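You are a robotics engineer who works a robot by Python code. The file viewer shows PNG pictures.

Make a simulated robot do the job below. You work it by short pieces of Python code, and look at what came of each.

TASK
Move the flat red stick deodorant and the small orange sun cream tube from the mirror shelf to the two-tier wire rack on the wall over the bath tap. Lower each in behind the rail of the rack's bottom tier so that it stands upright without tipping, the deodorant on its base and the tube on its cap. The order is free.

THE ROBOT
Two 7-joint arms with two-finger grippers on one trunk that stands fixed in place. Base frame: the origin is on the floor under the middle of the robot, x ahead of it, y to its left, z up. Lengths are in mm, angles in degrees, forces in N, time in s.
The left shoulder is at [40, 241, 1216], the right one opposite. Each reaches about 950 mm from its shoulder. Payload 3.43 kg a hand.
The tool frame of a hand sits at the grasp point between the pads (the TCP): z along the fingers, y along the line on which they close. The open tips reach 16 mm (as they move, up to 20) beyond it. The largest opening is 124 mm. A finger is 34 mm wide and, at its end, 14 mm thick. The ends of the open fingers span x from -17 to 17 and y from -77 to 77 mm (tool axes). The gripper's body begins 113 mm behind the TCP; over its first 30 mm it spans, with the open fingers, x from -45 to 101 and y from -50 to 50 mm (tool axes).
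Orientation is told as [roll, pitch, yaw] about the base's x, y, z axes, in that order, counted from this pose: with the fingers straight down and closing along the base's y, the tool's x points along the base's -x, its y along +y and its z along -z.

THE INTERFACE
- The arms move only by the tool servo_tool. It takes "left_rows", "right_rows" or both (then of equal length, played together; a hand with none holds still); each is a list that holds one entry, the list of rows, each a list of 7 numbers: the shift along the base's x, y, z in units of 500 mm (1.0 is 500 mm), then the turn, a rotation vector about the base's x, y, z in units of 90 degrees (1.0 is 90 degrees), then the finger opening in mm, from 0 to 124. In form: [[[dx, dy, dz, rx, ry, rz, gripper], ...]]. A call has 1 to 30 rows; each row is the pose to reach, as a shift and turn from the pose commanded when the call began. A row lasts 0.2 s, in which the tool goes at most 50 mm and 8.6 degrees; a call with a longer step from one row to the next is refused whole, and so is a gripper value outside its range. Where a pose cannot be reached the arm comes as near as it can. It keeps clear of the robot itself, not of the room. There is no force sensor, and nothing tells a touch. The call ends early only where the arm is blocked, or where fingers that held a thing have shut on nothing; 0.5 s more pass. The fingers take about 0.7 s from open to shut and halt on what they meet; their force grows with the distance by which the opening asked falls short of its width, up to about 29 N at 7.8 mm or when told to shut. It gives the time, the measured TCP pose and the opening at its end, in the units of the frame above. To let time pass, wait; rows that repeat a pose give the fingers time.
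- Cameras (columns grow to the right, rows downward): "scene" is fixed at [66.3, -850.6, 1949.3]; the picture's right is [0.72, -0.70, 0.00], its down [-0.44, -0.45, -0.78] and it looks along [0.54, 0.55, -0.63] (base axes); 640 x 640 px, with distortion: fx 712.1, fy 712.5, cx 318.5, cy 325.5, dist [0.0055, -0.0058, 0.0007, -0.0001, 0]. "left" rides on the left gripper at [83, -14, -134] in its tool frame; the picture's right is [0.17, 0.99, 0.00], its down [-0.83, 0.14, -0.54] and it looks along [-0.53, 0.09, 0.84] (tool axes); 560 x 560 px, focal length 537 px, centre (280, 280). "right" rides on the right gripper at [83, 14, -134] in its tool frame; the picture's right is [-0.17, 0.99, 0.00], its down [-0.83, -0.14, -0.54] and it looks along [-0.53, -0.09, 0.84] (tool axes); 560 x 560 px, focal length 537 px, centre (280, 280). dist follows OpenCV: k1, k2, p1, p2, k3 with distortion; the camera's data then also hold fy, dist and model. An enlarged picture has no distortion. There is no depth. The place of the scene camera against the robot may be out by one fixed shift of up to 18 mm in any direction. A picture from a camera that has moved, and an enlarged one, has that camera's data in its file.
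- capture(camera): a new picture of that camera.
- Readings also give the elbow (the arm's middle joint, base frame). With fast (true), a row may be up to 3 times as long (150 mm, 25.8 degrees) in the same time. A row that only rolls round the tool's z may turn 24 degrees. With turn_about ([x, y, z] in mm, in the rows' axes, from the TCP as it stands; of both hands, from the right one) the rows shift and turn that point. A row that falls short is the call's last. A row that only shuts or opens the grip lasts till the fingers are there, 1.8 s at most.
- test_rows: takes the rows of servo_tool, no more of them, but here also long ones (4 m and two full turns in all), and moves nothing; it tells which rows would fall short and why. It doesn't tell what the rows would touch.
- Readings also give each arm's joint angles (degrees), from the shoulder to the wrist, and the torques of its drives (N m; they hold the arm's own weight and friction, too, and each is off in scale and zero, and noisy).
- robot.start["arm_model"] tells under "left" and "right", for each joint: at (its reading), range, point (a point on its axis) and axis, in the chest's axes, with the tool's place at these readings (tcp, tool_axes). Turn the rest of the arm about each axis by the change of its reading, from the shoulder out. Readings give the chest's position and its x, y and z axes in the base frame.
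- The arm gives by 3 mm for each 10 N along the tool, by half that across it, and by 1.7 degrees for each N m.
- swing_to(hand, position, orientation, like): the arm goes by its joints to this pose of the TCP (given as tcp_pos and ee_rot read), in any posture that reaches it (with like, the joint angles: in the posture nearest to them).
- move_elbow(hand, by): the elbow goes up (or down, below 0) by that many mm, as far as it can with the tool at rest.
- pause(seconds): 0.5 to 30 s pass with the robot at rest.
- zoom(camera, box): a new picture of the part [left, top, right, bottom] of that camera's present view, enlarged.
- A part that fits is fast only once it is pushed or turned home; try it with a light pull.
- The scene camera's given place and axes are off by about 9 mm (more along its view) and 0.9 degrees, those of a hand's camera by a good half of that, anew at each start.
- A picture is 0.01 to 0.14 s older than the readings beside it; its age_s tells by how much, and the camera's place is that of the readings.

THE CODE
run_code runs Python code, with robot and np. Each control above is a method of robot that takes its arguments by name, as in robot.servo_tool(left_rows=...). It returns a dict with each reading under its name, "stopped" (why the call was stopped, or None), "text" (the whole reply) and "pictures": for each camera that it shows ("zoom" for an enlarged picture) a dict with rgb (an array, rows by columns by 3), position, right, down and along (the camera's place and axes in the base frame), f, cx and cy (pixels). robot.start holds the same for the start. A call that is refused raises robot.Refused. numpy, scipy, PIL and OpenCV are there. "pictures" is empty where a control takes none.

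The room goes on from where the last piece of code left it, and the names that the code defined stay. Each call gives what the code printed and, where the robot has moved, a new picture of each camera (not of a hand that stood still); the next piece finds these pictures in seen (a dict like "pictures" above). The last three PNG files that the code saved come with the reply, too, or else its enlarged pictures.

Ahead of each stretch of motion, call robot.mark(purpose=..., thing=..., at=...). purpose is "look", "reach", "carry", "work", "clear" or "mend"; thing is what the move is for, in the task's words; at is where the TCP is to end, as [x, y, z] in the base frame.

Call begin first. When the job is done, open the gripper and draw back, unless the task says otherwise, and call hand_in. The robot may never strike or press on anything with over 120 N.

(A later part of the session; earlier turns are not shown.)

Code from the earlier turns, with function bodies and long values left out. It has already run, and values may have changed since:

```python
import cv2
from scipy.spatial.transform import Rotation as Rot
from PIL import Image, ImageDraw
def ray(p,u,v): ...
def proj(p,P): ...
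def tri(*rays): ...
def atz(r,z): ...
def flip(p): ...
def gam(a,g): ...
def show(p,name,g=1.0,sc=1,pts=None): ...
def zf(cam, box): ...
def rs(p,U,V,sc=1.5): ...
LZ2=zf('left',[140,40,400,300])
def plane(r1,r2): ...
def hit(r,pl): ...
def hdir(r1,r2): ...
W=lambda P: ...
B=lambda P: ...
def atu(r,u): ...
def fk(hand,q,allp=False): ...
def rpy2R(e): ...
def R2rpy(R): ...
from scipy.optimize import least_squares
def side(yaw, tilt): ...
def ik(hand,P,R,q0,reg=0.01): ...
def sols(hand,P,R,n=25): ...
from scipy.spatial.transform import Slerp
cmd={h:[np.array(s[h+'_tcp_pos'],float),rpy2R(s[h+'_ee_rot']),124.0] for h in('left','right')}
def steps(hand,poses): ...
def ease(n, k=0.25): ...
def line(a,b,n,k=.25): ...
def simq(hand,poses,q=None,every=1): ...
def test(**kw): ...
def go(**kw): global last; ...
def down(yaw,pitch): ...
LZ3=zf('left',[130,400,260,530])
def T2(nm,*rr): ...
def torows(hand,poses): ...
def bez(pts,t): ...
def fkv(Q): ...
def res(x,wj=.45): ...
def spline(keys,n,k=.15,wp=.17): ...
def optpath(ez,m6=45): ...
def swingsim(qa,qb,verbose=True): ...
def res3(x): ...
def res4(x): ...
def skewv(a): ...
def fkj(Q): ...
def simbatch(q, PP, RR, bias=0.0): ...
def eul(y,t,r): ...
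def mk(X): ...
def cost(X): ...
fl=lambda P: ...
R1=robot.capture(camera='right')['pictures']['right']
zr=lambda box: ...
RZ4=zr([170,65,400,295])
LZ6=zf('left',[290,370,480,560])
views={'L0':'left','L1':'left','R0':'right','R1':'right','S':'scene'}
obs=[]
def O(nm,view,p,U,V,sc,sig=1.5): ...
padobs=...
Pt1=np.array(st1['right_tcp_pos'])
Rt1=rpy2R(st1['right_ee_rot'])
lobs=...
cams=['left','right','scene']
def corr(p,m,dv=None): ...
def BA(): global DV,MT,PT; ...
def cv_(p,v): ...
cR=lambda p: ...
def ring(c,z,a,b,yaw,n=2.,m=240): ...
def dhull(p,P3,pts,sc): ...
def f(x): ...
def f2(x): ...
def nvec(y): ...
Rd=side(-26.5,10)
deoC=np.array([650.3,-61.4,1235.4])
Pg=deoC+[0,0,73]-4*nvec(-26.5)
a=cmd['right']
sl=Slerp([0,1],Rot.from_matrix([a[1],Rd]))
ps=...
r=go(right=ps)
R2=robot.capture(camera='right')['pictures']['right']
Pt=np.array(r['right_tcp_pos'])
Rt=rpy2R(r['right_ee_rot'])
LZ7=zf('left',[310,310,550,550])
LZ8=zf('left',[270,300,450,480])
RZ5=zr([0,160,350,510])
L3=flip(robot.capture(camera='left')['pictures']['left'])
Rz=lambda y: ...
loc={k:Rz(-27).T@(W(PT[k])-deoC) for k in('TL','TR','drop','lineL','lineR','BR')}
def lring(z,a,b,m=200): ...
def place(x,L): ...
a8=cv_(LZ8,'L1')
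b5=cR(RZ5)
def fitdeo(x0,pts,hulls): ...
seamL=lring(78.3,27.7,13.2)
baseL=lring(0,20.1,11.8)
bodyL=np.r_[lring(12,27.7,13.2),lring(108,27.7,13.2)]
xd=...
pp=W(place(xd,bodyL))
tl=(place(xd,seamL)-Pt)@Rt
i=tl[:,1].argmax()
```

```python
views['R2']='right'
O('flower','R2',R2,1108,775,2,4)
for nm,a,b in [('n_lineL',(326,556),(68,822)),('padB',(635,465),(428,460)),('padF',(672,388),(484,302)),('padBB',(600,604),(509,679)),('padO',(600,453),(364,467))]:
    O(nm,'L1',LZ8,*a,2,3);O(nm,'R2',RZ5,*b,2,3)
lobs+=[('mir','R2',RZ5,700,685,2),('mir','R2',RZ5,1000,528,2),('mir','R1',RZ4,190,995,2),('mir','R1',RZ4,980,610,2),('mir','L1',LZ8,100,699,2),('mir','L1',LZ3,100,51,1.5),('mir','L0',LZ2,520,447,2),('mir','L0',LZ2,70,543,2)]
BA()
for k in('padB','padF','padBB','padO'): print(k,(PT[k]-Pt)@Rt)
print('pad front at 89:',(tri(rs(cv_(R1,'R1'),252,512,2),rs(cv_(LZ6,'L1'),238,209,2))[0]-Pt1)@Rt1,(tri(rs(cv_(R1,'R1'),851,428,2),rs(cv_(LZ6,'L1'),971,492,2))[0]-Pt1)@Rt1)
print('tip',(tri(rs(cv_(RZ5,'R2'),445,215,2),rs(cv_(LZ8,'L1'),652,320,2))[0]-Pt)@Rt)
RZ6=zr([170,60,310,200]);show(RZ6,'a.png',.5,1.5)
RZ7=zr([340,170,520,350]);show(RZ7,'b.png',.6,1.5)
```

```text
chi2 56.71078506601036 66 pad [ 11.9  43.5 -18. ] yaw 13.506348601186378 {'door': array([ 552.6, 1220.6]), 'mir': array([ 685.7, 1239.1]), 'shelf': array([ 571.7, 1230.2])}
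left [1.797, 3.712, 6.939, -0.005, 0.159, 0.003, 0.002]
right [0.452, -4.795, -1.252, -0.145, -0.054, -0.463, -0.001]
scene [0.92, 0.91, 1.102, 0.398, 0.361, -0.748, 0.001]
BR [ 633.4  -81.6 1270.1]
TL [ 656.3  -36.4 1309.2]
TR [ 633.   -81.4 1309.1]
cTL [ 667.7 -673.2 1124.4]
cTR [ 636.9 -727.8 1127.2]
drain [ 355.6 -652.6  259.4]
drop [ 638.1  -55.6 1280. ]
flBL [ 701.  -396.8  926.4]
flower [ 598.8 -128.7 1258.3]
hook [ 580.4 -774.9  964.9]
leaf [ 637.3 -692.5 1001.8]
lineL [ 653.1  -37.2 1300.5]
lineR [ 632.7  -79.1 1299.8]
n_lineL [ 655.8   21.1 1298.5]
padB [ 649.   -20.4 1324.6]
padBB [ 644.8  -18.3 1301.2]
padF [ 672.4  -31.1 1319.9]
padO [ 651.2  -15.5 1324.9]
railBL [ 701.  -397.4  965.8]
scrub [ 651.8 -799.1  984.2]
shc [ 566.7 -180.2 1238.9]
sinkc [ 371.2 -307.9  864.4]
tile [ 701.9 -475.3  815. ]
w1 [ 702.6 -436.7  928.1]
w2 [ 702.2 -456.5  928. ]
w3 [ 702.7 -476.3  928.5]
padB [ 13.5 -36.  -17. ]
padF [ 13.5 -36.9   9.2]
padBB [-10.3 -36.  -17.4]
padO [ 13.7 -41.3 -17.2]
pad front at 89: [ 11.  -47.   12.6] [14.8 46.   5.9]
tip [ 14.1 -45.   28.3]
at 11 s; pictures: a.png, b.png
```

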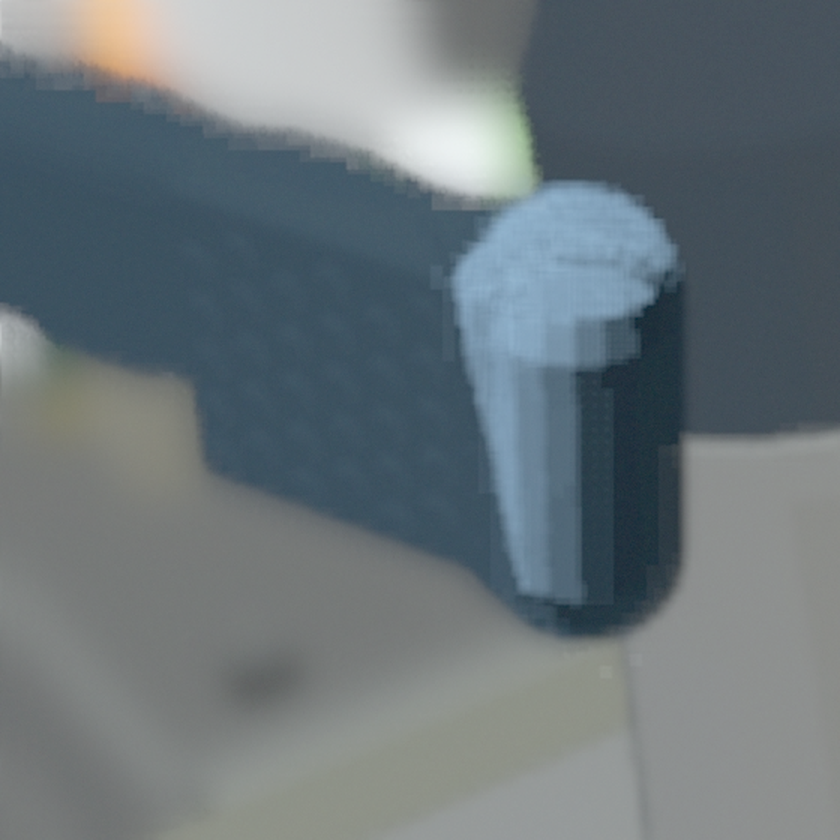

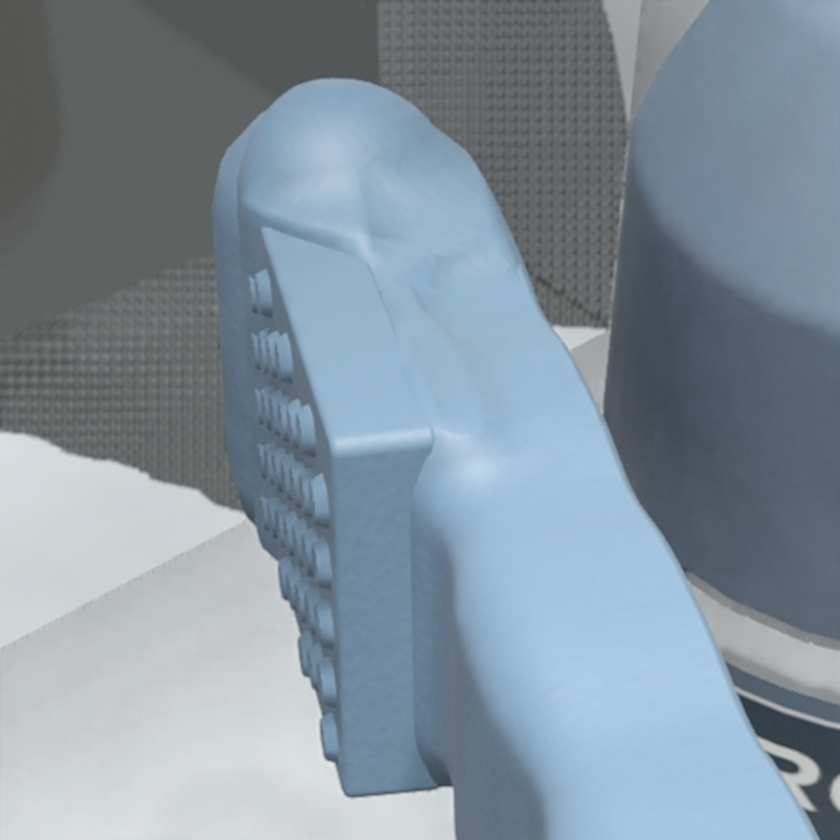

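```python
a8=cv_(LZ8,'L1');t1=W(atz(rs(a8,476,208,2),1350));t2=W(atz(rs(a8,410,68,2),1350));print(t1,t2,(t1+t2)/2)
K=lambda p,y,t,g:(B(p),side(y,t),g)
keys=[cmd['right'],K([627,-53,1303],-23,10,70),K([619,-37,1284],-9,10,70),K([626,-23,1268],.4,10,70)]
ps=spline(keys,9,.3,.5)
for p in ps:
    tip=W(p[0]+p[1]@[0,-42,13]);sw=W(place(xd,seamL));tr=W(p[0]+p[1]@[0,49,0])
    print(W(p[0]),tip,(np.linalg.norm(sw[:,:2]-tip[:2],axis=1).min()-7).round(1),(np.linalg.norm(tr[:2]-[619,-134.7])-19).round(1))
print(steps('right',ps).max(0));test(right=ps)
robot.mark(purpose='mend',thing='flat red stick deodorant',at=fl(ps[-1][0]))
r=go(right=ps)
R3=robot.capture(camera='right')['pictures']['right'];st3=r
show(cR(R3),'a.png',.8,2,place(xd,np.r_[seamL[::5],baseL[::6],[loc['top']]]))
LZ9=zf('left',[270,300,450,480]);show(LZ9,'b.png',.8,2)
```

```text
[ 675.5    3.1 1350. ] [ 711.9    8.5 1350. ] [ 693.7    5.8 1350. ]
[ 644.1  -58.9 1307.9] [ 674.1  -26.8 1305.6] 1.9 13.0
[ 636.6  -56.7 1306.3] [ 666.   -24.1 1304. ] 4.3 14.8
[ 626.3  -52.6 1302.6] [ 654.3  -18.8 1300.4] 9.5 19.7
[ 620.1  -47.2 1296.5] [ 645.4  -11.3 1294.2] 13.0 24.3
[ 618.4  -41.  1288.9] [ 639.9   -2.8 1286.6] 14.5 28.1
[ 619.9  -34.4 1280.9] [ 637.7    5.7 1278.7] 14.1 32.9
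[ 623.   -28.1 1273.7] [ 637.8   13.2 1271.4] 12.7 38.7
[ 625.2  -24.3 1269.4] [ 638.3   17.6 1267.2] 11.9 42.7
[ 626.  -23. 1268.] [ 638.5   19.1 1265.7] 11.7 44.1
[11.7  5.7]
every row is in reach
stopped None clock 13.0
right at [ 626.3  -22.  1266.5] err [ 0.3  1.  -1.5] rot err [-0.1  0.1  0. ] open 70.6 
 q [109.0, 9.2, -93.3, 107.0, 57.5, -98.6, -55.6] elbow [ 317.  -350.4 1334.2] tq [13.51, 3.25, 8.59, -2.73, -1.21, -0.52, -0.09]
at 13 s; pictures: scene, right, a.png, b.png
```

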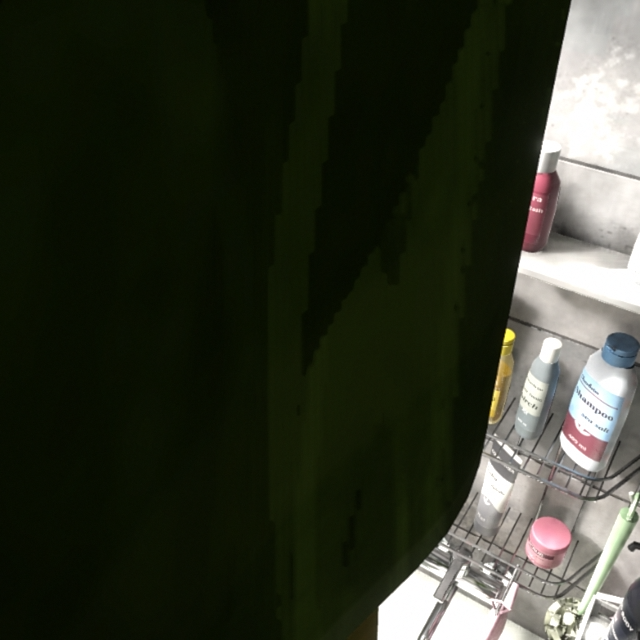

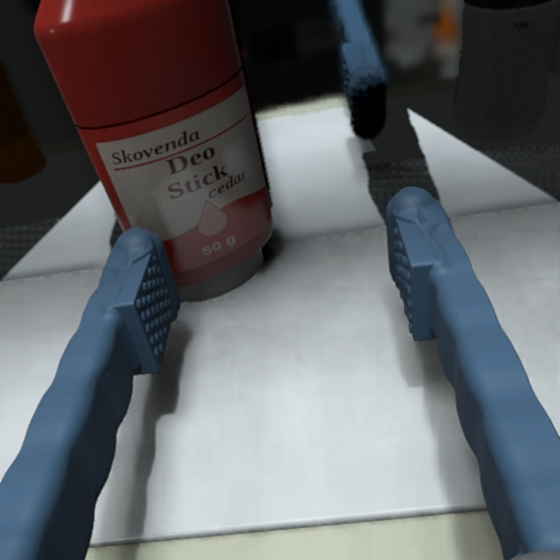

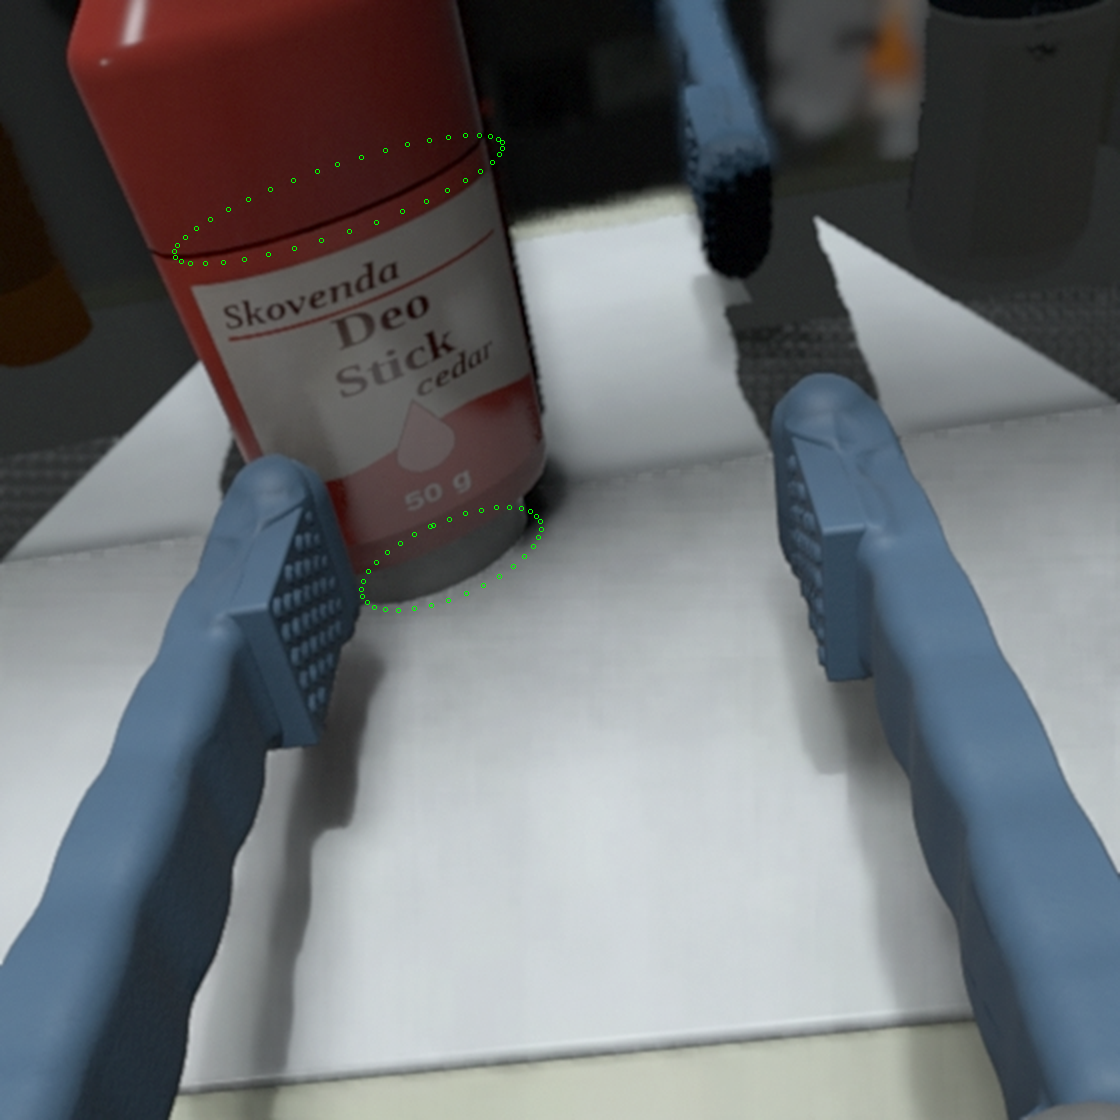

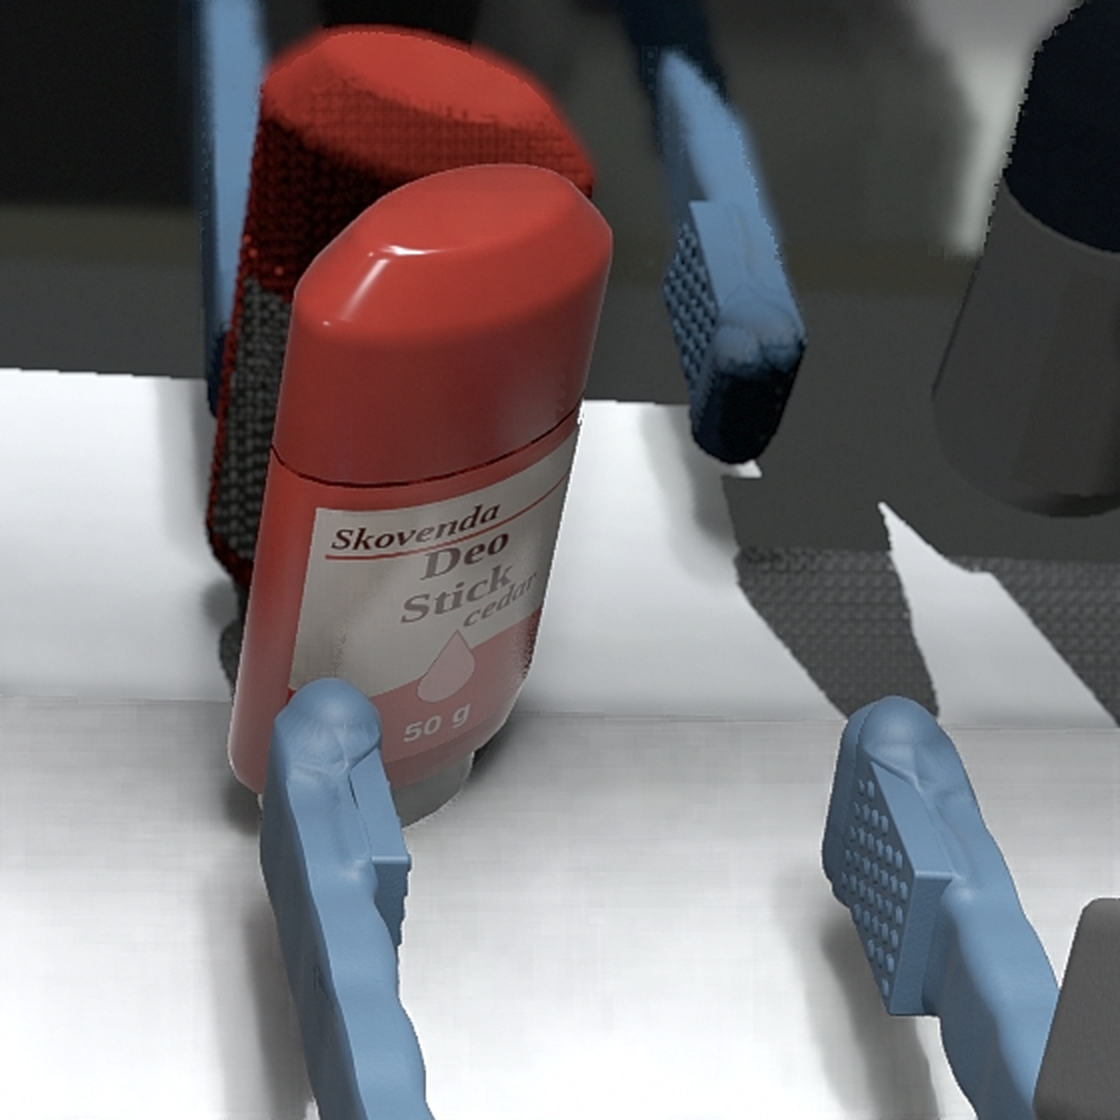

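```python
views['R3']='right'
for nm,a,b in [('n_TL',(317,508),(192,287)),('n_drop',(458,631),(414,400)),('p3a',(916,879),(823,531)),('p3b',(891,1014),(829,680)),('p3c',(870,762),(786,433)),('p3d',(406,859),(269,606))]:
    O(nm,'L1',LZ9,*a,2,2);O(nm,'R3',R3,*b,2,1.5)
O('n_lineL','R3',R3,228,340,2)
lobs+=[('mir','R3',R3,100,553,2),('mir','R3',R3,680,466,2),('mir','R3',R3,1060,410,2),('shelf','R3',R3,180,1092,2),('shelf','R3',R3,970,1020,2)]
# pad corners in the tool frame, seen by the left camera, tie the right tool's pose to the pictures
tool={'R1':(Pt1,Rt1,88.9),'R2':(Pt,Rt,70.6),'R3':(np.array(st3['right_tcp_pos']),rpy2R(st3['right_ee_rot']),70.6)}
padobs2=[(v,p,U,V,sx,sy,'R1') for v,p,U,V,sx,sy in padobs]+[('R2',RZ5,428,460,1,-1,'R2'),('R2',RZ5,509,679,-1,-1,'R2'),('R3',R3,823,531,1,1,'R3'),('R3',R3,829,680,-1,1,'R3')]
def BA(sp=1.0,sr=.13,pr=True):
    global MT,DV,PT,LN,YW
    names=sorted({o[0] for o in obs});vs=list(views);lines=sorted({l[0] for l in lobs})
    P0=[tri(*[ray(o[2],o[3],o[4]) for o in obs if o[0]==n])[0] for n in names]
    def un(x):
        m=dict(zip(cams,x[:21].reshape(3,7)));k=21+6*len(vs);dv=dict(zip(vs,x[21:k].reshape(-1,6)))
        pt=dict(zip(names,x[k:k+3*len(names)].reshape(-1,3)));k+=3*len(names)
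        return m,dv,pt,x[k:k+4],x[k+4],dict(zip(lines,x[k+5:].reshape(-1,2)))
    def f(x):
        m,dv,pt,pad,yw,ln=un(x);r=[]
        for nm,v,p,u,vv,sg in obs: r+=list((proj(corr(p,m[views[v]],dv[v]),pt[nm])-[u,vv])/p['f']/sg)
        for v,p,U,V,sx,sy,tv in padobs2:
            P_,R_,op=tool[tv]
            r+=list((proj(corr(p,m[views[v]],dv[v] if v!=tv else None),P_+R_@[pad[0]*sx,(op/2+pad[1])*sy,pad[2]+pad[3]*(op-80)/20])-[U/2-.25,V/2-.25])/(1.5 if v==tv else 4))
        r.append(pad[3]/1.)
        a=np.radians(yw);uu=np.array([np.cos(a),np.sin(a),0]);ww=np.array([-np.sin(a),np.cos(a),0])
        for nm,v,p,U,V,sc in lobs:
            o_,d=rs(corr(p,m[views[v]],dv[v]),U,V,sc);n=np.cross(d,ww);n/=np.linalg.norm(n)
            r.append(n@(o_-uu*ln[nm][0]-[0,0,ln[nm][1]])/.5)
        r.append((ln['mir'][1]-ln['shelf'][1])/1.)
        for c in cams: r+=list(m[c]/(np.array([3,3,4,.35,.35,.35,.003])*(2.5 if c=='scene' else 1)))
        for v in vs: r+=list(dv[v]/[sp,sp,sp,sr,sr,sr])
        return np.array(r)
    x0=np.r_[np.zeros(21+6*len(vs)),np.ravel(P0),[12,0,-18,0],13.1,np.ravel([[570,1230]]*len(lines))]
    o_=least_squares(f,x0,x_scale='jac',loss='soft_l1');MT,DV,PT,pad,YW,LN=un(o_.x)
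    print('chi2',(o_.fun**2).sum(),len(o_.fun)-len(x0),'pad',pad,'yaw',YW,LN)
    for c in cams: print(c,np.round(MT[c],3).tolist())
    for v in vs: print(v,np.round(DV[v],2).tolist())
    if pr:
        for n in names: print(n,W(PT[n]))
BA()
a9=cv_(LZ9,'L1');b3=cv_(R3,'R3')
xd=fitdeo(xd,[('TL',a9,317,508,2),('lineL',a9,326,556,2),('drop',a9,458,631,2),('top',a9,476,208,2),('TL',b3,192,287,2),('lineL',b3,228,340,2),('lineR',b3,493,230,2),('drop',b3,414,400,2)],[(seamL,a9,[(274,450),(300,472),(350,483),(420,482),(480,468),(520,452),(575,412)],2),(seamL,b3,[(160,255),(210,255),(300,232),(400,194),(465,155)],2),(baseL,b3,[(375,602),(430,593),(490,565),(523,530)],2),(bodyL,a9,[(295,300),(272,448),(230,740),(611,250),(582,405)],2),(bodyL,b3,[(72,70),(149,248),(459,10),(483,140),(546,450)],2)])
print('max u',W(place(xd,bodyL))[:,0].max())
zc=W(PT['p3a'])[2];m_=W(atz(rs(a9,691,202,2),zc));print('mirror by pad image',(m_+W(PT['p3a']))/2,m_)
print('cam shift R3',W(b3['position'])-W(cR(R3)['position']))
```

```text
chi2 160.12243319031518 88 pad [ 12.2   0.2 -19.1  -2.2] yaw 13.543255854590058 {'door': array([ 549.7, 1221.6]), 'mir': array([ 689. , 1234.3]), 'shelf': array([ 567.1, 1234.1])}
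left [1.831, 3.694, 3.461, -0.099, 0.09, 0.001, 0.002]
right [1.235, -2.625, -3.636, 0.095, -0.125, -0.348, -0.001]
scene [0.619, 0.963, 0.826, 0.375, 0.285, -0.635, 0.001]
L0 [0.58, 0.86, 0.0, -0.05, 0.09, -0.04]
L1 [-0.35, -0.43, 0.16, 0.04, -0.07, 0.04]
R0 [-0.1, 0.63, -0.12, -0.34, -0.0, -0.05]
R1 [-0.33, -0.73, -0.0, 0.04, 0.01, -0.16]
S [0.01, 0.02, 0.01, 0.01, 0.01, -0.01]
R2 [-1.14, -0.15, 0.1, 0.05, -0.08, -0.0]
R3 [0.9, 0.35, -0.36, 0.04, 0.02, 0.16]
BR [ 632.3  -81.3 1269.5]
TL [ 655.4  -35.7 1308.9]
TR [ 632.   -81.1 1308.8]
cTL [ 665.3 -672.1 1124.6]
cTR [ 634.4 -726.7 1127.3]
drain [ 350.2 -641.4  282.4]
drop [ 637.2  -55.1 1279.5]
flBL [ 694.9 -393.4  931.8]
flower [ 597.9 -128.8 1257.4]
hook [ 577.9 -773.4  964.9]
leaf [ 634.9 -691.1 1001.9]
lineL [ 652.3  -36.6 1300.1]
lineR [ 631.7  -78.7 1299.4]
n_TL [ 654.    24.7 1308.5]
n_drop [ 659.9   -1.4 1279.5]
n_lineL [ 653.6   22.5 1299.3]
p3a [ 606.9  -59.6 1285.6]
p3b [ 602.5  -59.6 1262.3]
p3c [ 631.5  -59.3 1283. ]
p3d [ 609.3   13.3 1283.3]
padB [ 645.9  -19.  1326.2]
padBB [ 642.1  -17.  1302.7]
padF [ 669.4  -29.7 1321.5]
padO [ 648.3  -14.2 1326.3]
railBL [ 695.1 -394.2  970.6]
scrub [ 649.2 -797.5  984.4]
shc [ 566.1 -181.1 1237. ]
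sinkc [ 366.8 -304.6  872.4]
tile [ 695.2 -470.9  821.7]
w1 [ 696.6 -433.2  933.3]
w2 [ 696.2 -452.8  933.2]
w3 [ 696.8 -472.6  933.6]
deo pose [ 672.4    5.9 1235.    28.2    0.2   -0.6] rms 2.2
max u 689.7786024305642
mirror by pad image [ 687.5  -59.  1285.6] [ 768.1  -58.3 1285.6]
cam shift R3 [-0.5 -0.9 -0.2]
at 13 s; pictures: none, as the robot has not moved
```

```python
T2('tip sphere',rs(a9,895,739,2),rs(b3,830,420,2))
T2('tip sphere L',rs(a9,333,722,2),rs(b3,272,498,2))
p1=line(cmd['right'],K([646,-17,1268],.4,10,70),6,.3)
p2=spline([p1[-1],K([641,-13,1276],.4,10,70),K([640,10,1306],.4,10,70)],5,.3)
ps=p1+p2
print(steps('right',ps).max(0));test(right=ps)
robot.mark(purpose='mend',thing='flat red stick deodorant',at=fl(ps[-1][0]))
r=go(right=ps)
R4=robot.capture(camera='right')['pictures']['right'];st4=r
show(R4,'a.png',.8,2)
LZ10=zf('left',[250,300,430,480]);show(LZ10,'b.png',.8,2)
```

```text
tip sphere [ 645.9  -68.6 1273.5] [0.2, 0.2]
tip sphere L [ 639.8   20.2 1278.6] [0.4, 0.4]
[13.7  0. ]
every row is in reach
stopped None clock 15.5
right at [ 639.1   10.3 1304.4] err [-0.9  0.3 -1.6] rot err [-0.1  0.2  0. ] open 70.6 
 q [111.6, 4.0, -90.6, 98.9, 60.7, -96.8, -60.0] elbow [ 320.4 -317.8 1351.1] tq [14.01, 3.44, 8.68, -3.17, -1.11, -0.48, -0.1]
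at 15 s; pictures: scene, right, a.png, b.png
```

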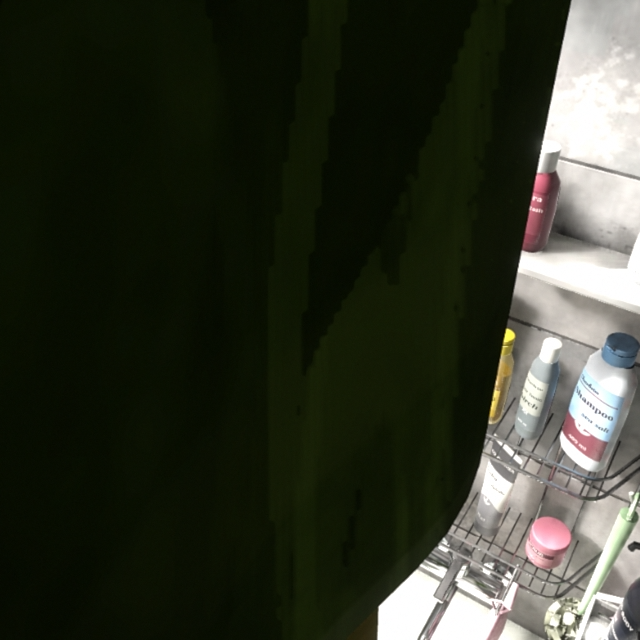

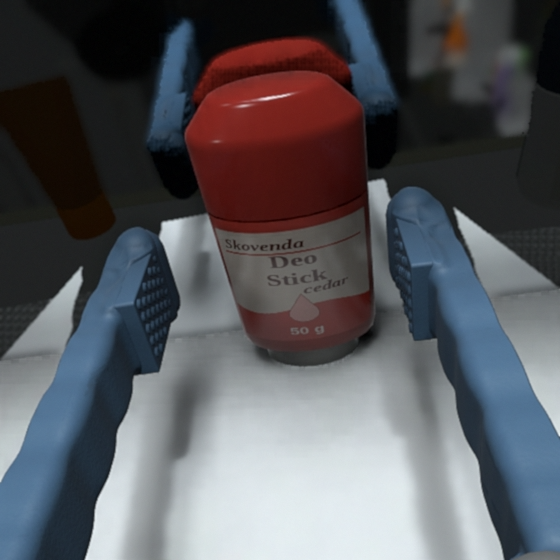

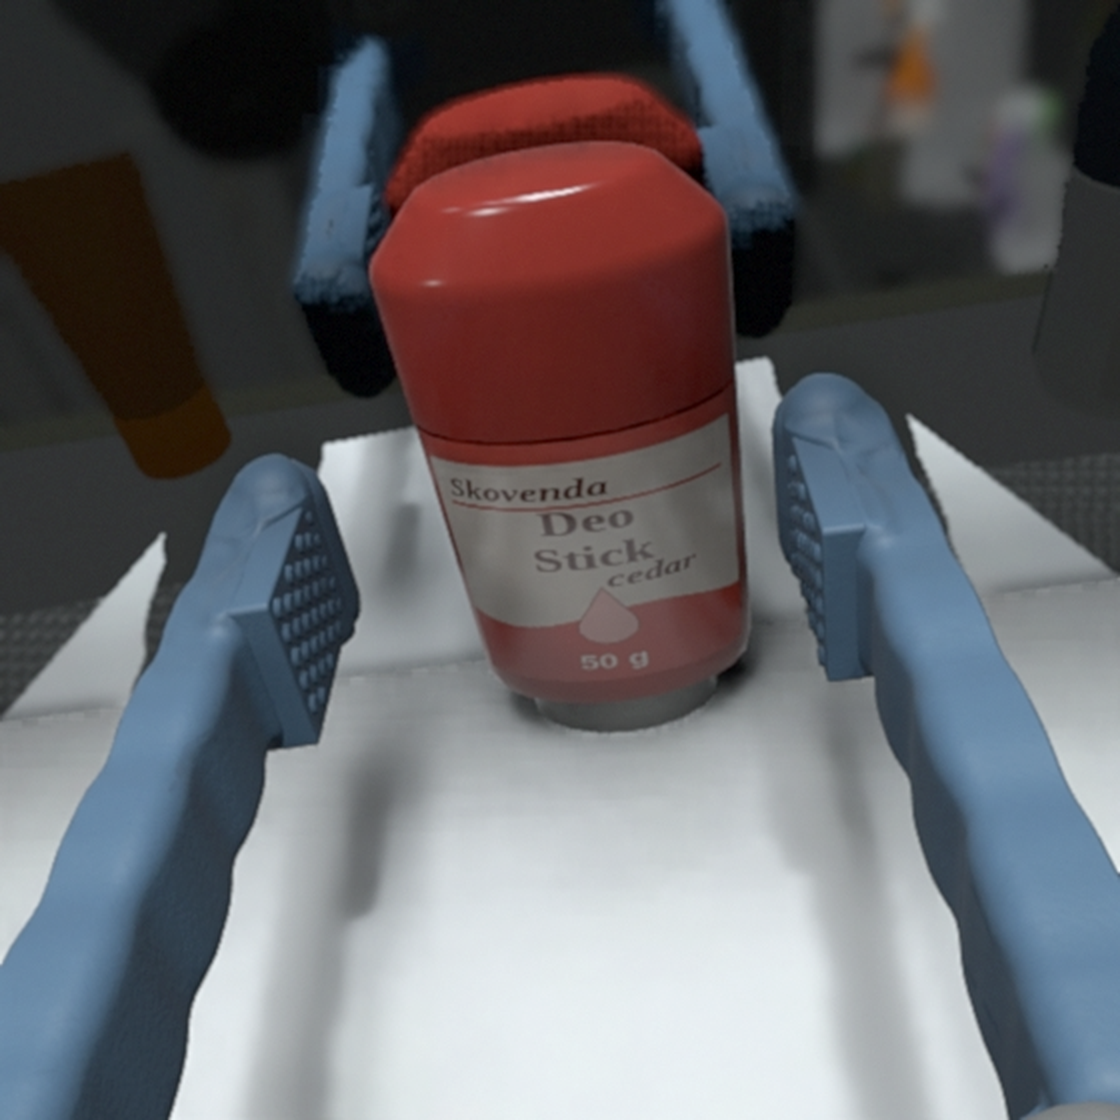

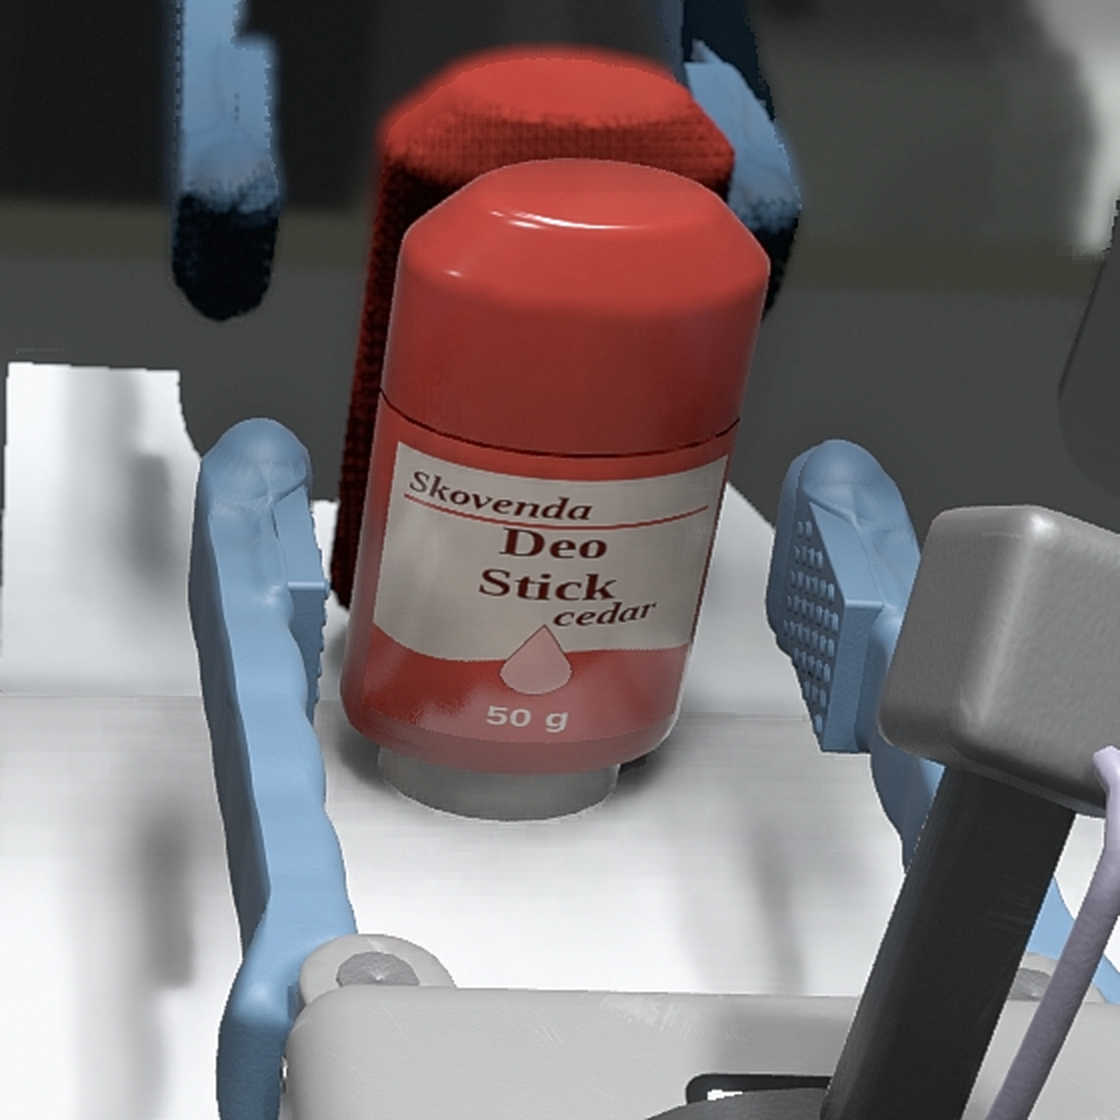

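```python
views['R4']='right'
c4=[('TL',(398,442),(431,457)),('TR',(727,455),(728,414)),('lineL',(404,495),(451,502)),('lineR',(707,506),(721,464)),('drop',(544,625),(603,589))]
for nm,a,b in c4+[('pa',(846,602),(823,531)),('pb',(821,751),(829,680)),('pc',(808,498),(786,433)),('pd',(324,585),(269,606))]:
    O('4'+nm,'L1',LZ10,*a,2,2);O('4'+nm,'R4',R4,*b,2,1.5)
lobs+=[('mir','R4',R4,60,712,2),('mir','R4',R4,420,668,2),('mir','R4',R4,1060,584,2)]
BA(pr=False)
a10=cv_(LZ10,'L1');b4_=cv_(R4,'R4')
xd=fitdeo(np.array([675,10,1235,0,0,0.]),[(k,a10,*a,2) for k,a,b in c4]+[(k,b4_,*b,2) for k,a,b in c4]+[('top',a10,584,195,2)],[(baseL,a10,[(385,782),(430,810),(510,822),(580,812),(613,790)],2),(baseL,b4_,[(545,716),(600,731),(670,722),(712,697)],2),(bodyL,a10,[(400,255),(381,392),(341,690),(769,280),(740,420),(678,715)],2),(bodyL,b4_,[(370,275),(418,428),(492,665),(729,230),(736,385),(750,630)],2)])
for k in('4pa','4pb','4pc','4pd'): print(k,W(PT[k]))
ts_=T2('tip sphere L',rs(a10,263,465,2),rs(b4_,272,498,2))
print('mirror image of it',W(atz(rs(a10,228,178,2),ts_[2])),W(atz(rs(b4_,330,278,2),ts_[2])))
t1=W(atz(rs(a10,584,195,2),1351));t2=W(atz(rs(a10,560,82,2),1351));print(t1,t2,(t1+t2)/2)
```

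```text
chi2 161.41219589515347 100 pad [ 12.2   0.2 -19.3  -2.2] yaw 13.538147760670888 {'door': array([ 549.4, 1222.1]), 'mir': array([ 689.5, 1233.9]), 'shelf': array([ 567.3, 1233.8])}
left [1.81, 3.918, 3.429, -0.077, 0.086, 0.007, 0.002]
right [1.316, -2.539, -3.688, 0.092, -0.153, -0.332, -0.001]
scene [0.623, 0.958, 0.829, 0.381, 0.288, -0.636, 0.001]
L0 [0.58, 0.89, 0.0, -0.05, 0.09, -0.04]
L1 [-0.35, -0.44, 0.16, 0.04, -0.07, 0.04]
R0 [-0.1, 0.65, -0.11, -0.33, -0.0, -0.05]
R1 [-0.32, -0.76, -0.0, 0.04, 0.01, -0.16]
S [0.01, 0.02, 0.01, 0.01, 0.01, -0.01]
R2 [-1.16, -0.16, 0.15, 0.06, -0.09, -0.01]
R3 [0.84, 0.31, -0.29, 0.05, 0.02, 0.15]
R4 [0.04, 0.07, -0.11, -0.02, 0.0, 0.01]
deo pose [ 673.4    4.7 1235.6    0.    -0.2    0.7] rms 2.32
4pa [ 621.7  -27.6 1322.5]
4pb [ 618.5  -27.9 1297. ]
4pc [ 644.6  -26.7 1321.4]
4pd [ 621.5   46.  1322.1]
tip sphere L [ 651.1   52.6 1317.8] [0.1, 0.1]
mirror image of it [ 722.5   54.9 1317.8] [ 723.    53.7 1317.8]
[ 676.3    6.3 1351. ] [ 706.1    6.1 1351. ] [ 691.2    6.2 1351. ]
at 15 s; pictures: none, as the robot has not moved
```

```python
a=cmd['right'];Pg=B([669.5,5.8,1306])
ps=[(bez([a[0],B([645,5.5,1306]),Pg],t),a[1],70) for t in ease(6,.35)]+[(Pg,a[1],49)]
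robot.mark(purpose='reach',thing='flat red stick deodorant',at=fl(Pg))
r=go(right=ps)
R5=robot.capture(camera='right')['pictures']['right'];st5=r
show(R5,'a.png',.8,2)
LZ11=zf('left',[250,300,430,480]);show(LZ11,'b.png',.8,2)
```

```text
stopped None clock 18.0
right at [ 666.6    7.3 1306.4] err [-2.9  1.5  0.4] rot err [-0.  -0.2  0.1] open 53.7 
 q [110.5, 3.3, -91.1, 93.8, 57.3, -91.2, -64.1] elbow [ 320.2 -312.3 1342.5] tq [13.22, 5.24, 7.51, -4.13, -1.12, -0.57, 0.02]
at 18 s; pictures: scene, right, a.png, b.png
```

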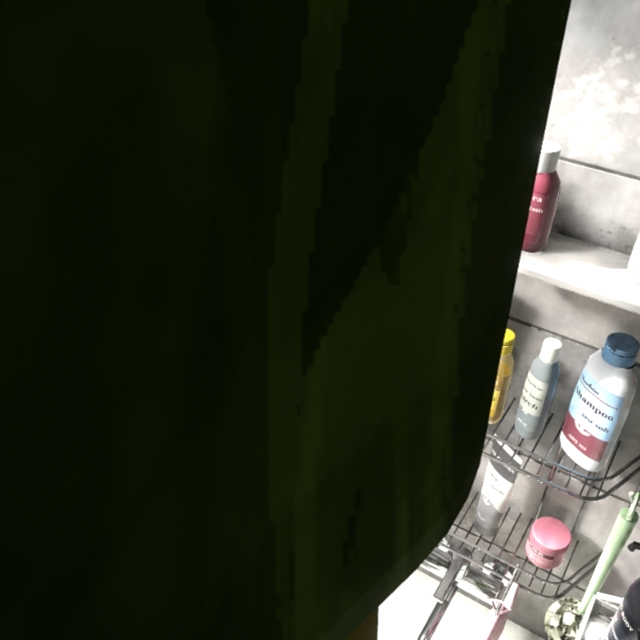

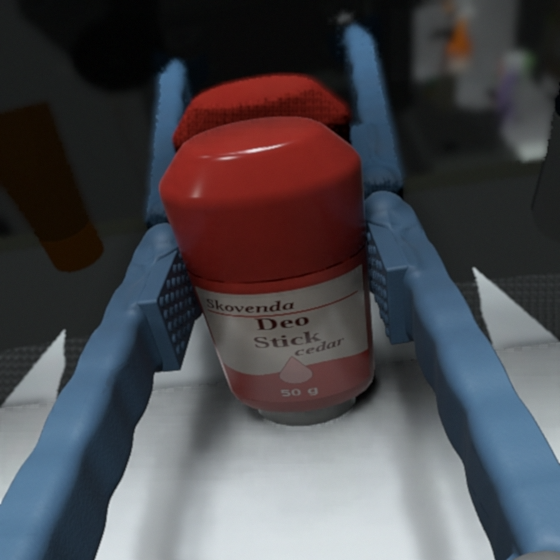

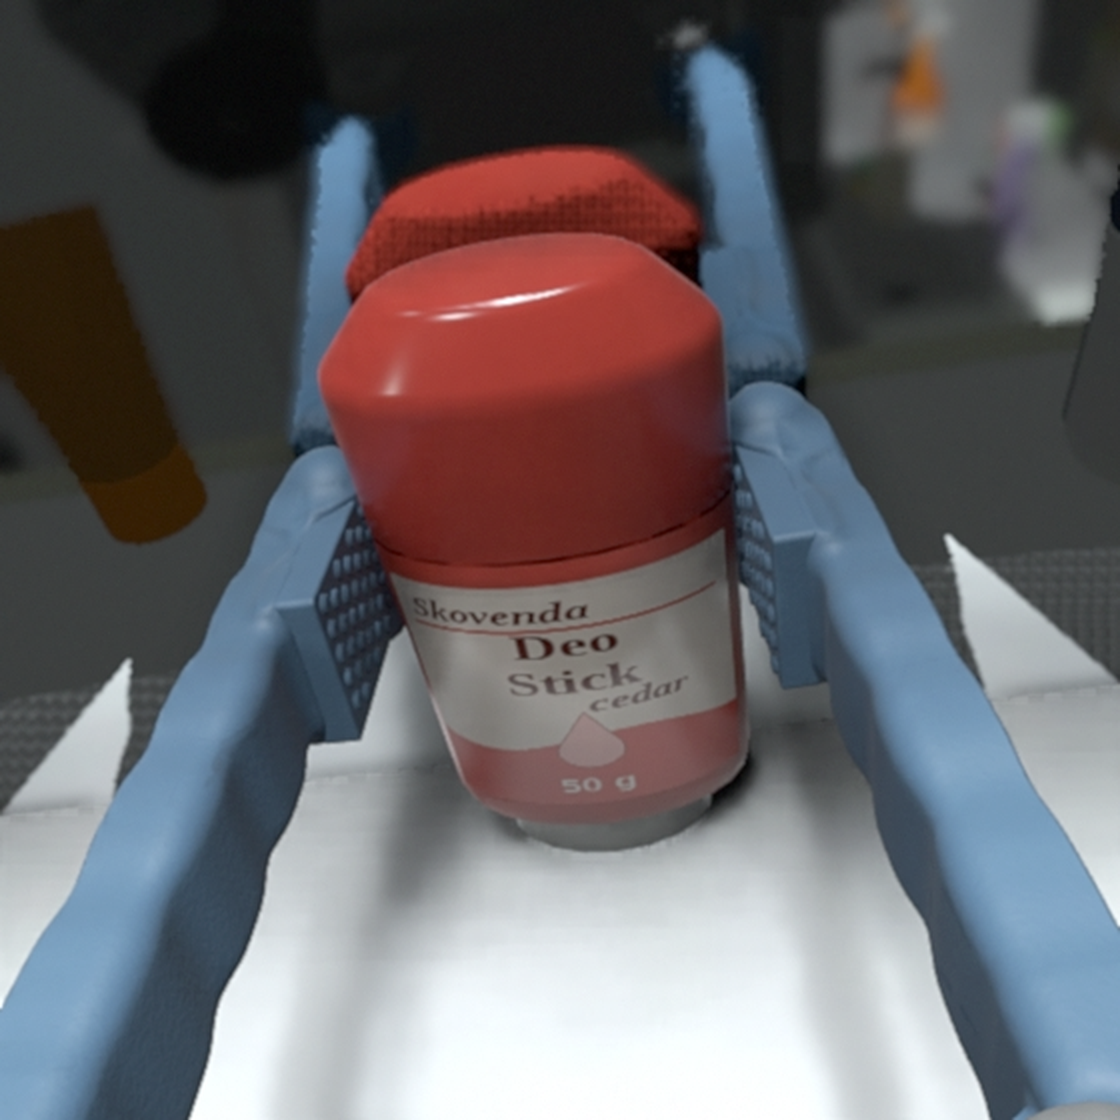

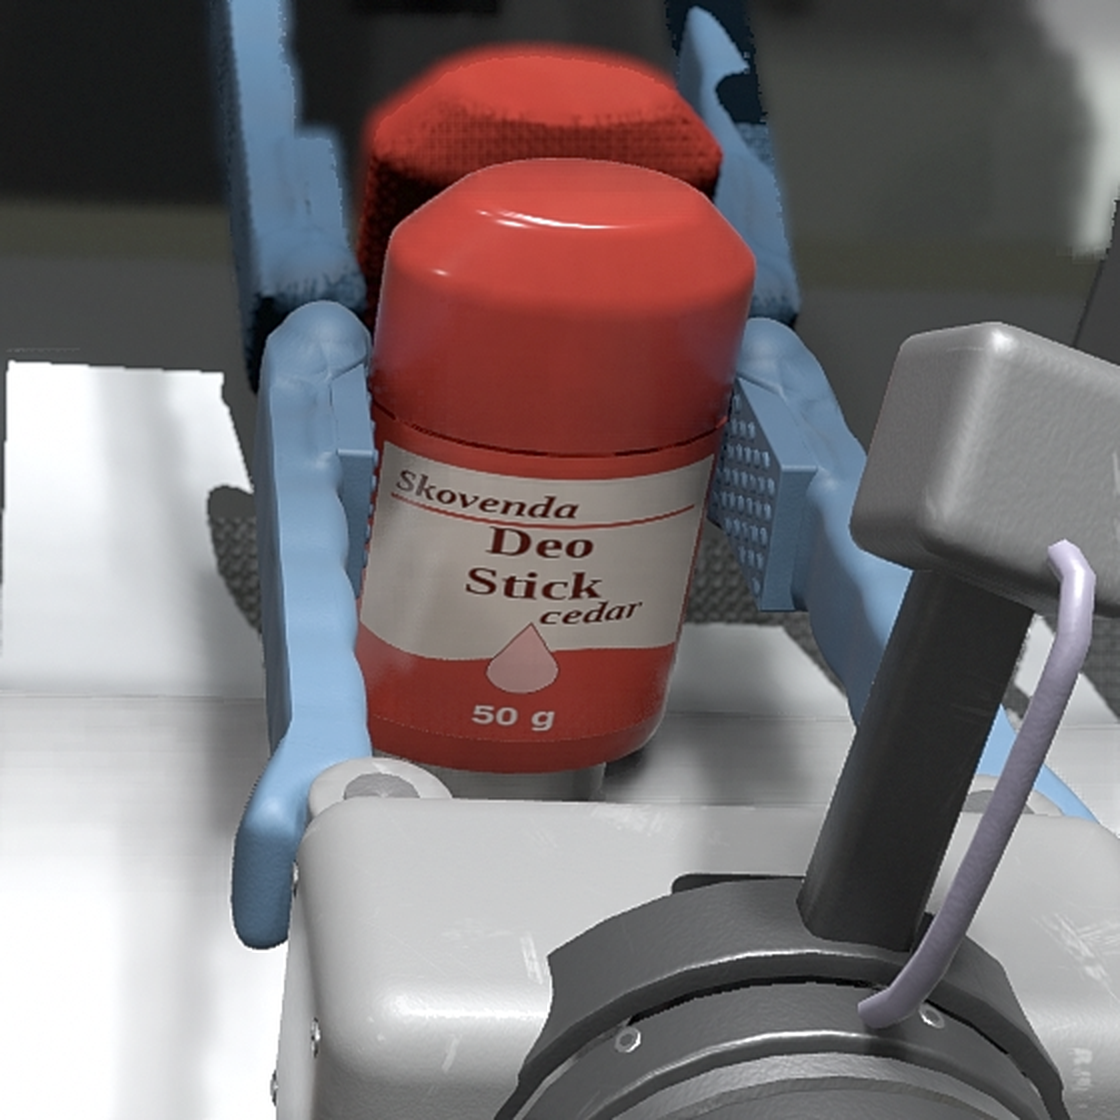

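```python
a=cmd['right'];Pn=B([615,3,1320])
ps=[(bez([a[0],B([660,5.8,1319]),Pn],t),a[1],49) for t in ease(5,.4)]
robot.mark(purpose='carry',thing='flat red stick deodorant',at=fl(B([635,-590,995])))
r=go(right=ps)
R6=robot.capture(camera='right')['pictures']['right'];st6=r
Image.fromarray(np.concatenate([R5['rgb'],R6['rgb']],1)).resize((1680,840),Image.LANCZOS).save('a.png')
def shift(A,Bm,box):
    l,t,r_,b=box;g=lambda p:cv2.cvtColor(p['rgb'],cv2.COLOR_RGB2GRAY)
    m=cv2.matchTemplate(g(Bm)[t-25:b+25,l-25:r_+25],g(A)[t:b,l:r_],cv2.TM_CCOEFF_NORMED);_,v,_,p=cv2.minMaxLoc(m);return p[0]-25,p[1]-25,round(v,2)
print(shift(R5,R6,(205,290,260,320)),shift(R5,R6,(295,330,350,360)),shift(R5,R6,(275,380,325,402)))
for y in (-5,-12):
    keys=[cmd['right'],K([515,-35,1328],-5,10,49),K([466,-190,1322],-20,10,49),K([470,-360,1290],-28,10,49),K([495,-510,1180],-22,10,49),K([530,-568,1068],y,10,49)]
    pc=spline(keys,24,.2,.5);print(steps('right',pc).max(0))
    ex=line(pc[-1],K([635,-590,1055],y,10,49),3,.01)+[K([635,-590,995],y,10,49)]
    simq('right',pc+ex,every=3);test(right=pc+ex)
```

```text
stopped None clock 19.4
right at [ 613.7    2.7 1320. ] err [-1.3 -0.3  0. ] rot err [-0.  -0.1  0.1] open 53.7 
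 q [113.2, 6.0, -88.8, 103.7, 64.2, -100.8, -58.0] elbow [ 310.5 -328.8 1359.8] tq [13.88, 4.1, 8.74, -3.28, -1.23, -0.72, 0.03]
(0, 0, 0.98) (0, 0, 0.81) (0, 0, 0.98)
[43.2  4.8]
0 tcp [ 611.    2. 1320.] [ 113.    6.  -89.  104.   65. -102.  -57.] e0.0 elb [ 311. -328. 1362.] wr [ 369.    1. 1363.]
3 tcp [ 548.  -16. 1326.] [ 119.    8.  -88.  115.   77. -115.  -45.] e0.0 elb [ 293. -337. 1392.] wr [ 307.   -4. 1368.]
6 tcp [ 479.  -97. 1328.] [ 131.   16.  -93.  129.   95. -126.  -26.] e0.0 elb [ 237. -373. 1450.] wr [ 243.  -48. 1370.]
9 tcp [ 465. -223. 1319.] [ 133.   30. -100.  137.   98. -130.  -23.] e0.0 elb [ 189. -452. 1440.] wr [ 242. -131. 1362.]
12 tcp [ 468. -340. 1297.] [ 127.   48. -102.  140.   83. -125.  -36.] e0.0 elb [ 139. -540. 1370.] wr [ 255. -228. 1340.]
15 tcp [ 480. -447. 1242.] [ 119.   68. -107.  139.   55. -101.  -58.] e0.0 elb [  58. -597. 1288.] wr [ 266. -335. 1284.]
18 tcp [ 502. -526. 1156.] [ 110.   81. -115.  130.   24.  -62.  -74.] e0.0 elb [ -17. -611. 1232.] wr [ 273. -449. 1198.]
21 tcp [ 525. -562. 1082.] [ 102.   83. -118.  116.   -6.  -31.  -68.] e0.0 elb [ -26. -611. 1216.] wr [ 286. -532. 1125.]
24 tcp [ 565. -575. 1064.] [  96.   77. -115.  106.  -18.  -25.  -58.] e0.0 elb [  14. -610. 1215.] wr [ 325. -554. 1106.]
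27 tcp [ 635. -590.  995.] [  79.   64. -104.   86.  -38.  -23.  -39.] e0.0 elb [  90. -594. 1173.] wr [ 395. -569. 1037.]
every row is in reach
[43.   3.9]
0 tcp [ 611.    2. 1320.] [ 113.    6.  -89.  104.   65. -102.  -57.] e0.0 elb [ 311. -328. 1362.] wr [ 369.    1. 1363.]
3 tcp [ 548.  -15. 1326.] [ 119.    8.  -88.  115.   77. -115.  -45.] e0.0 elb [ 293. -337. 1392.] wr [ 307.   -4. 1368.]
6 tcp [ 479.  -97. 1328.] [ 131.   16.  -93.  129.   95. -126.  -26.] e0.0 elb [ 237. -373. 1450.] wr [ 243.  -48. 1370.]
9 tcp [ 465. -222. 1319.] [ 133.   30. -100.  137.   98. -130.  -23.] e0.0 elb [ 189. -450. 1441.] wr [ 242. -130. 1362.]
12 tcp [ 468. -338. 1298.] [ 127.   48. -102.  140.   84. -125.  -36.] e0.0 elb [ 140. -538. 1371.] wr [ 255. -226. 1340.]
15 tcp [ 480. -445. 1243.] [ 119.   68. -107.  139.   55. -100.  -59.] e0.0 elb [  55. -598. 1287.] wr [ 264. -337. 1286.]
18 tcp [ 502. -525. 1157.] [ 110.   81. -115.  130.   25.  -65.  -72.] e0.0 elb [ -12. -611. 1234.] wr [ 275. -443. 1200.]
21 tcp [ 525. -562. 1083.] [ 102.   81. -119.  118.    1.  -43.  -66.] e0.0 elb [ -13. -612. 1218.] wr [ 290. -506. 1125.]
24 tcp [ 565. -575. 1064.] [  98.   75. -118.  109.   -6.  -39.  -60.] e0.0 elb [  26. -609. 1219.] wr [ 329. -525. 1106.]
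27 tcp [ 635. -590.  995.] [  85.   62. -112.   90.  -20.  -36.  -45.] e0.0 elb [ 105. -590. 1187.] wr [ 399. -540. 1037.]
every row is in reach
at 19 s; pictures: scene, right, a.png
```

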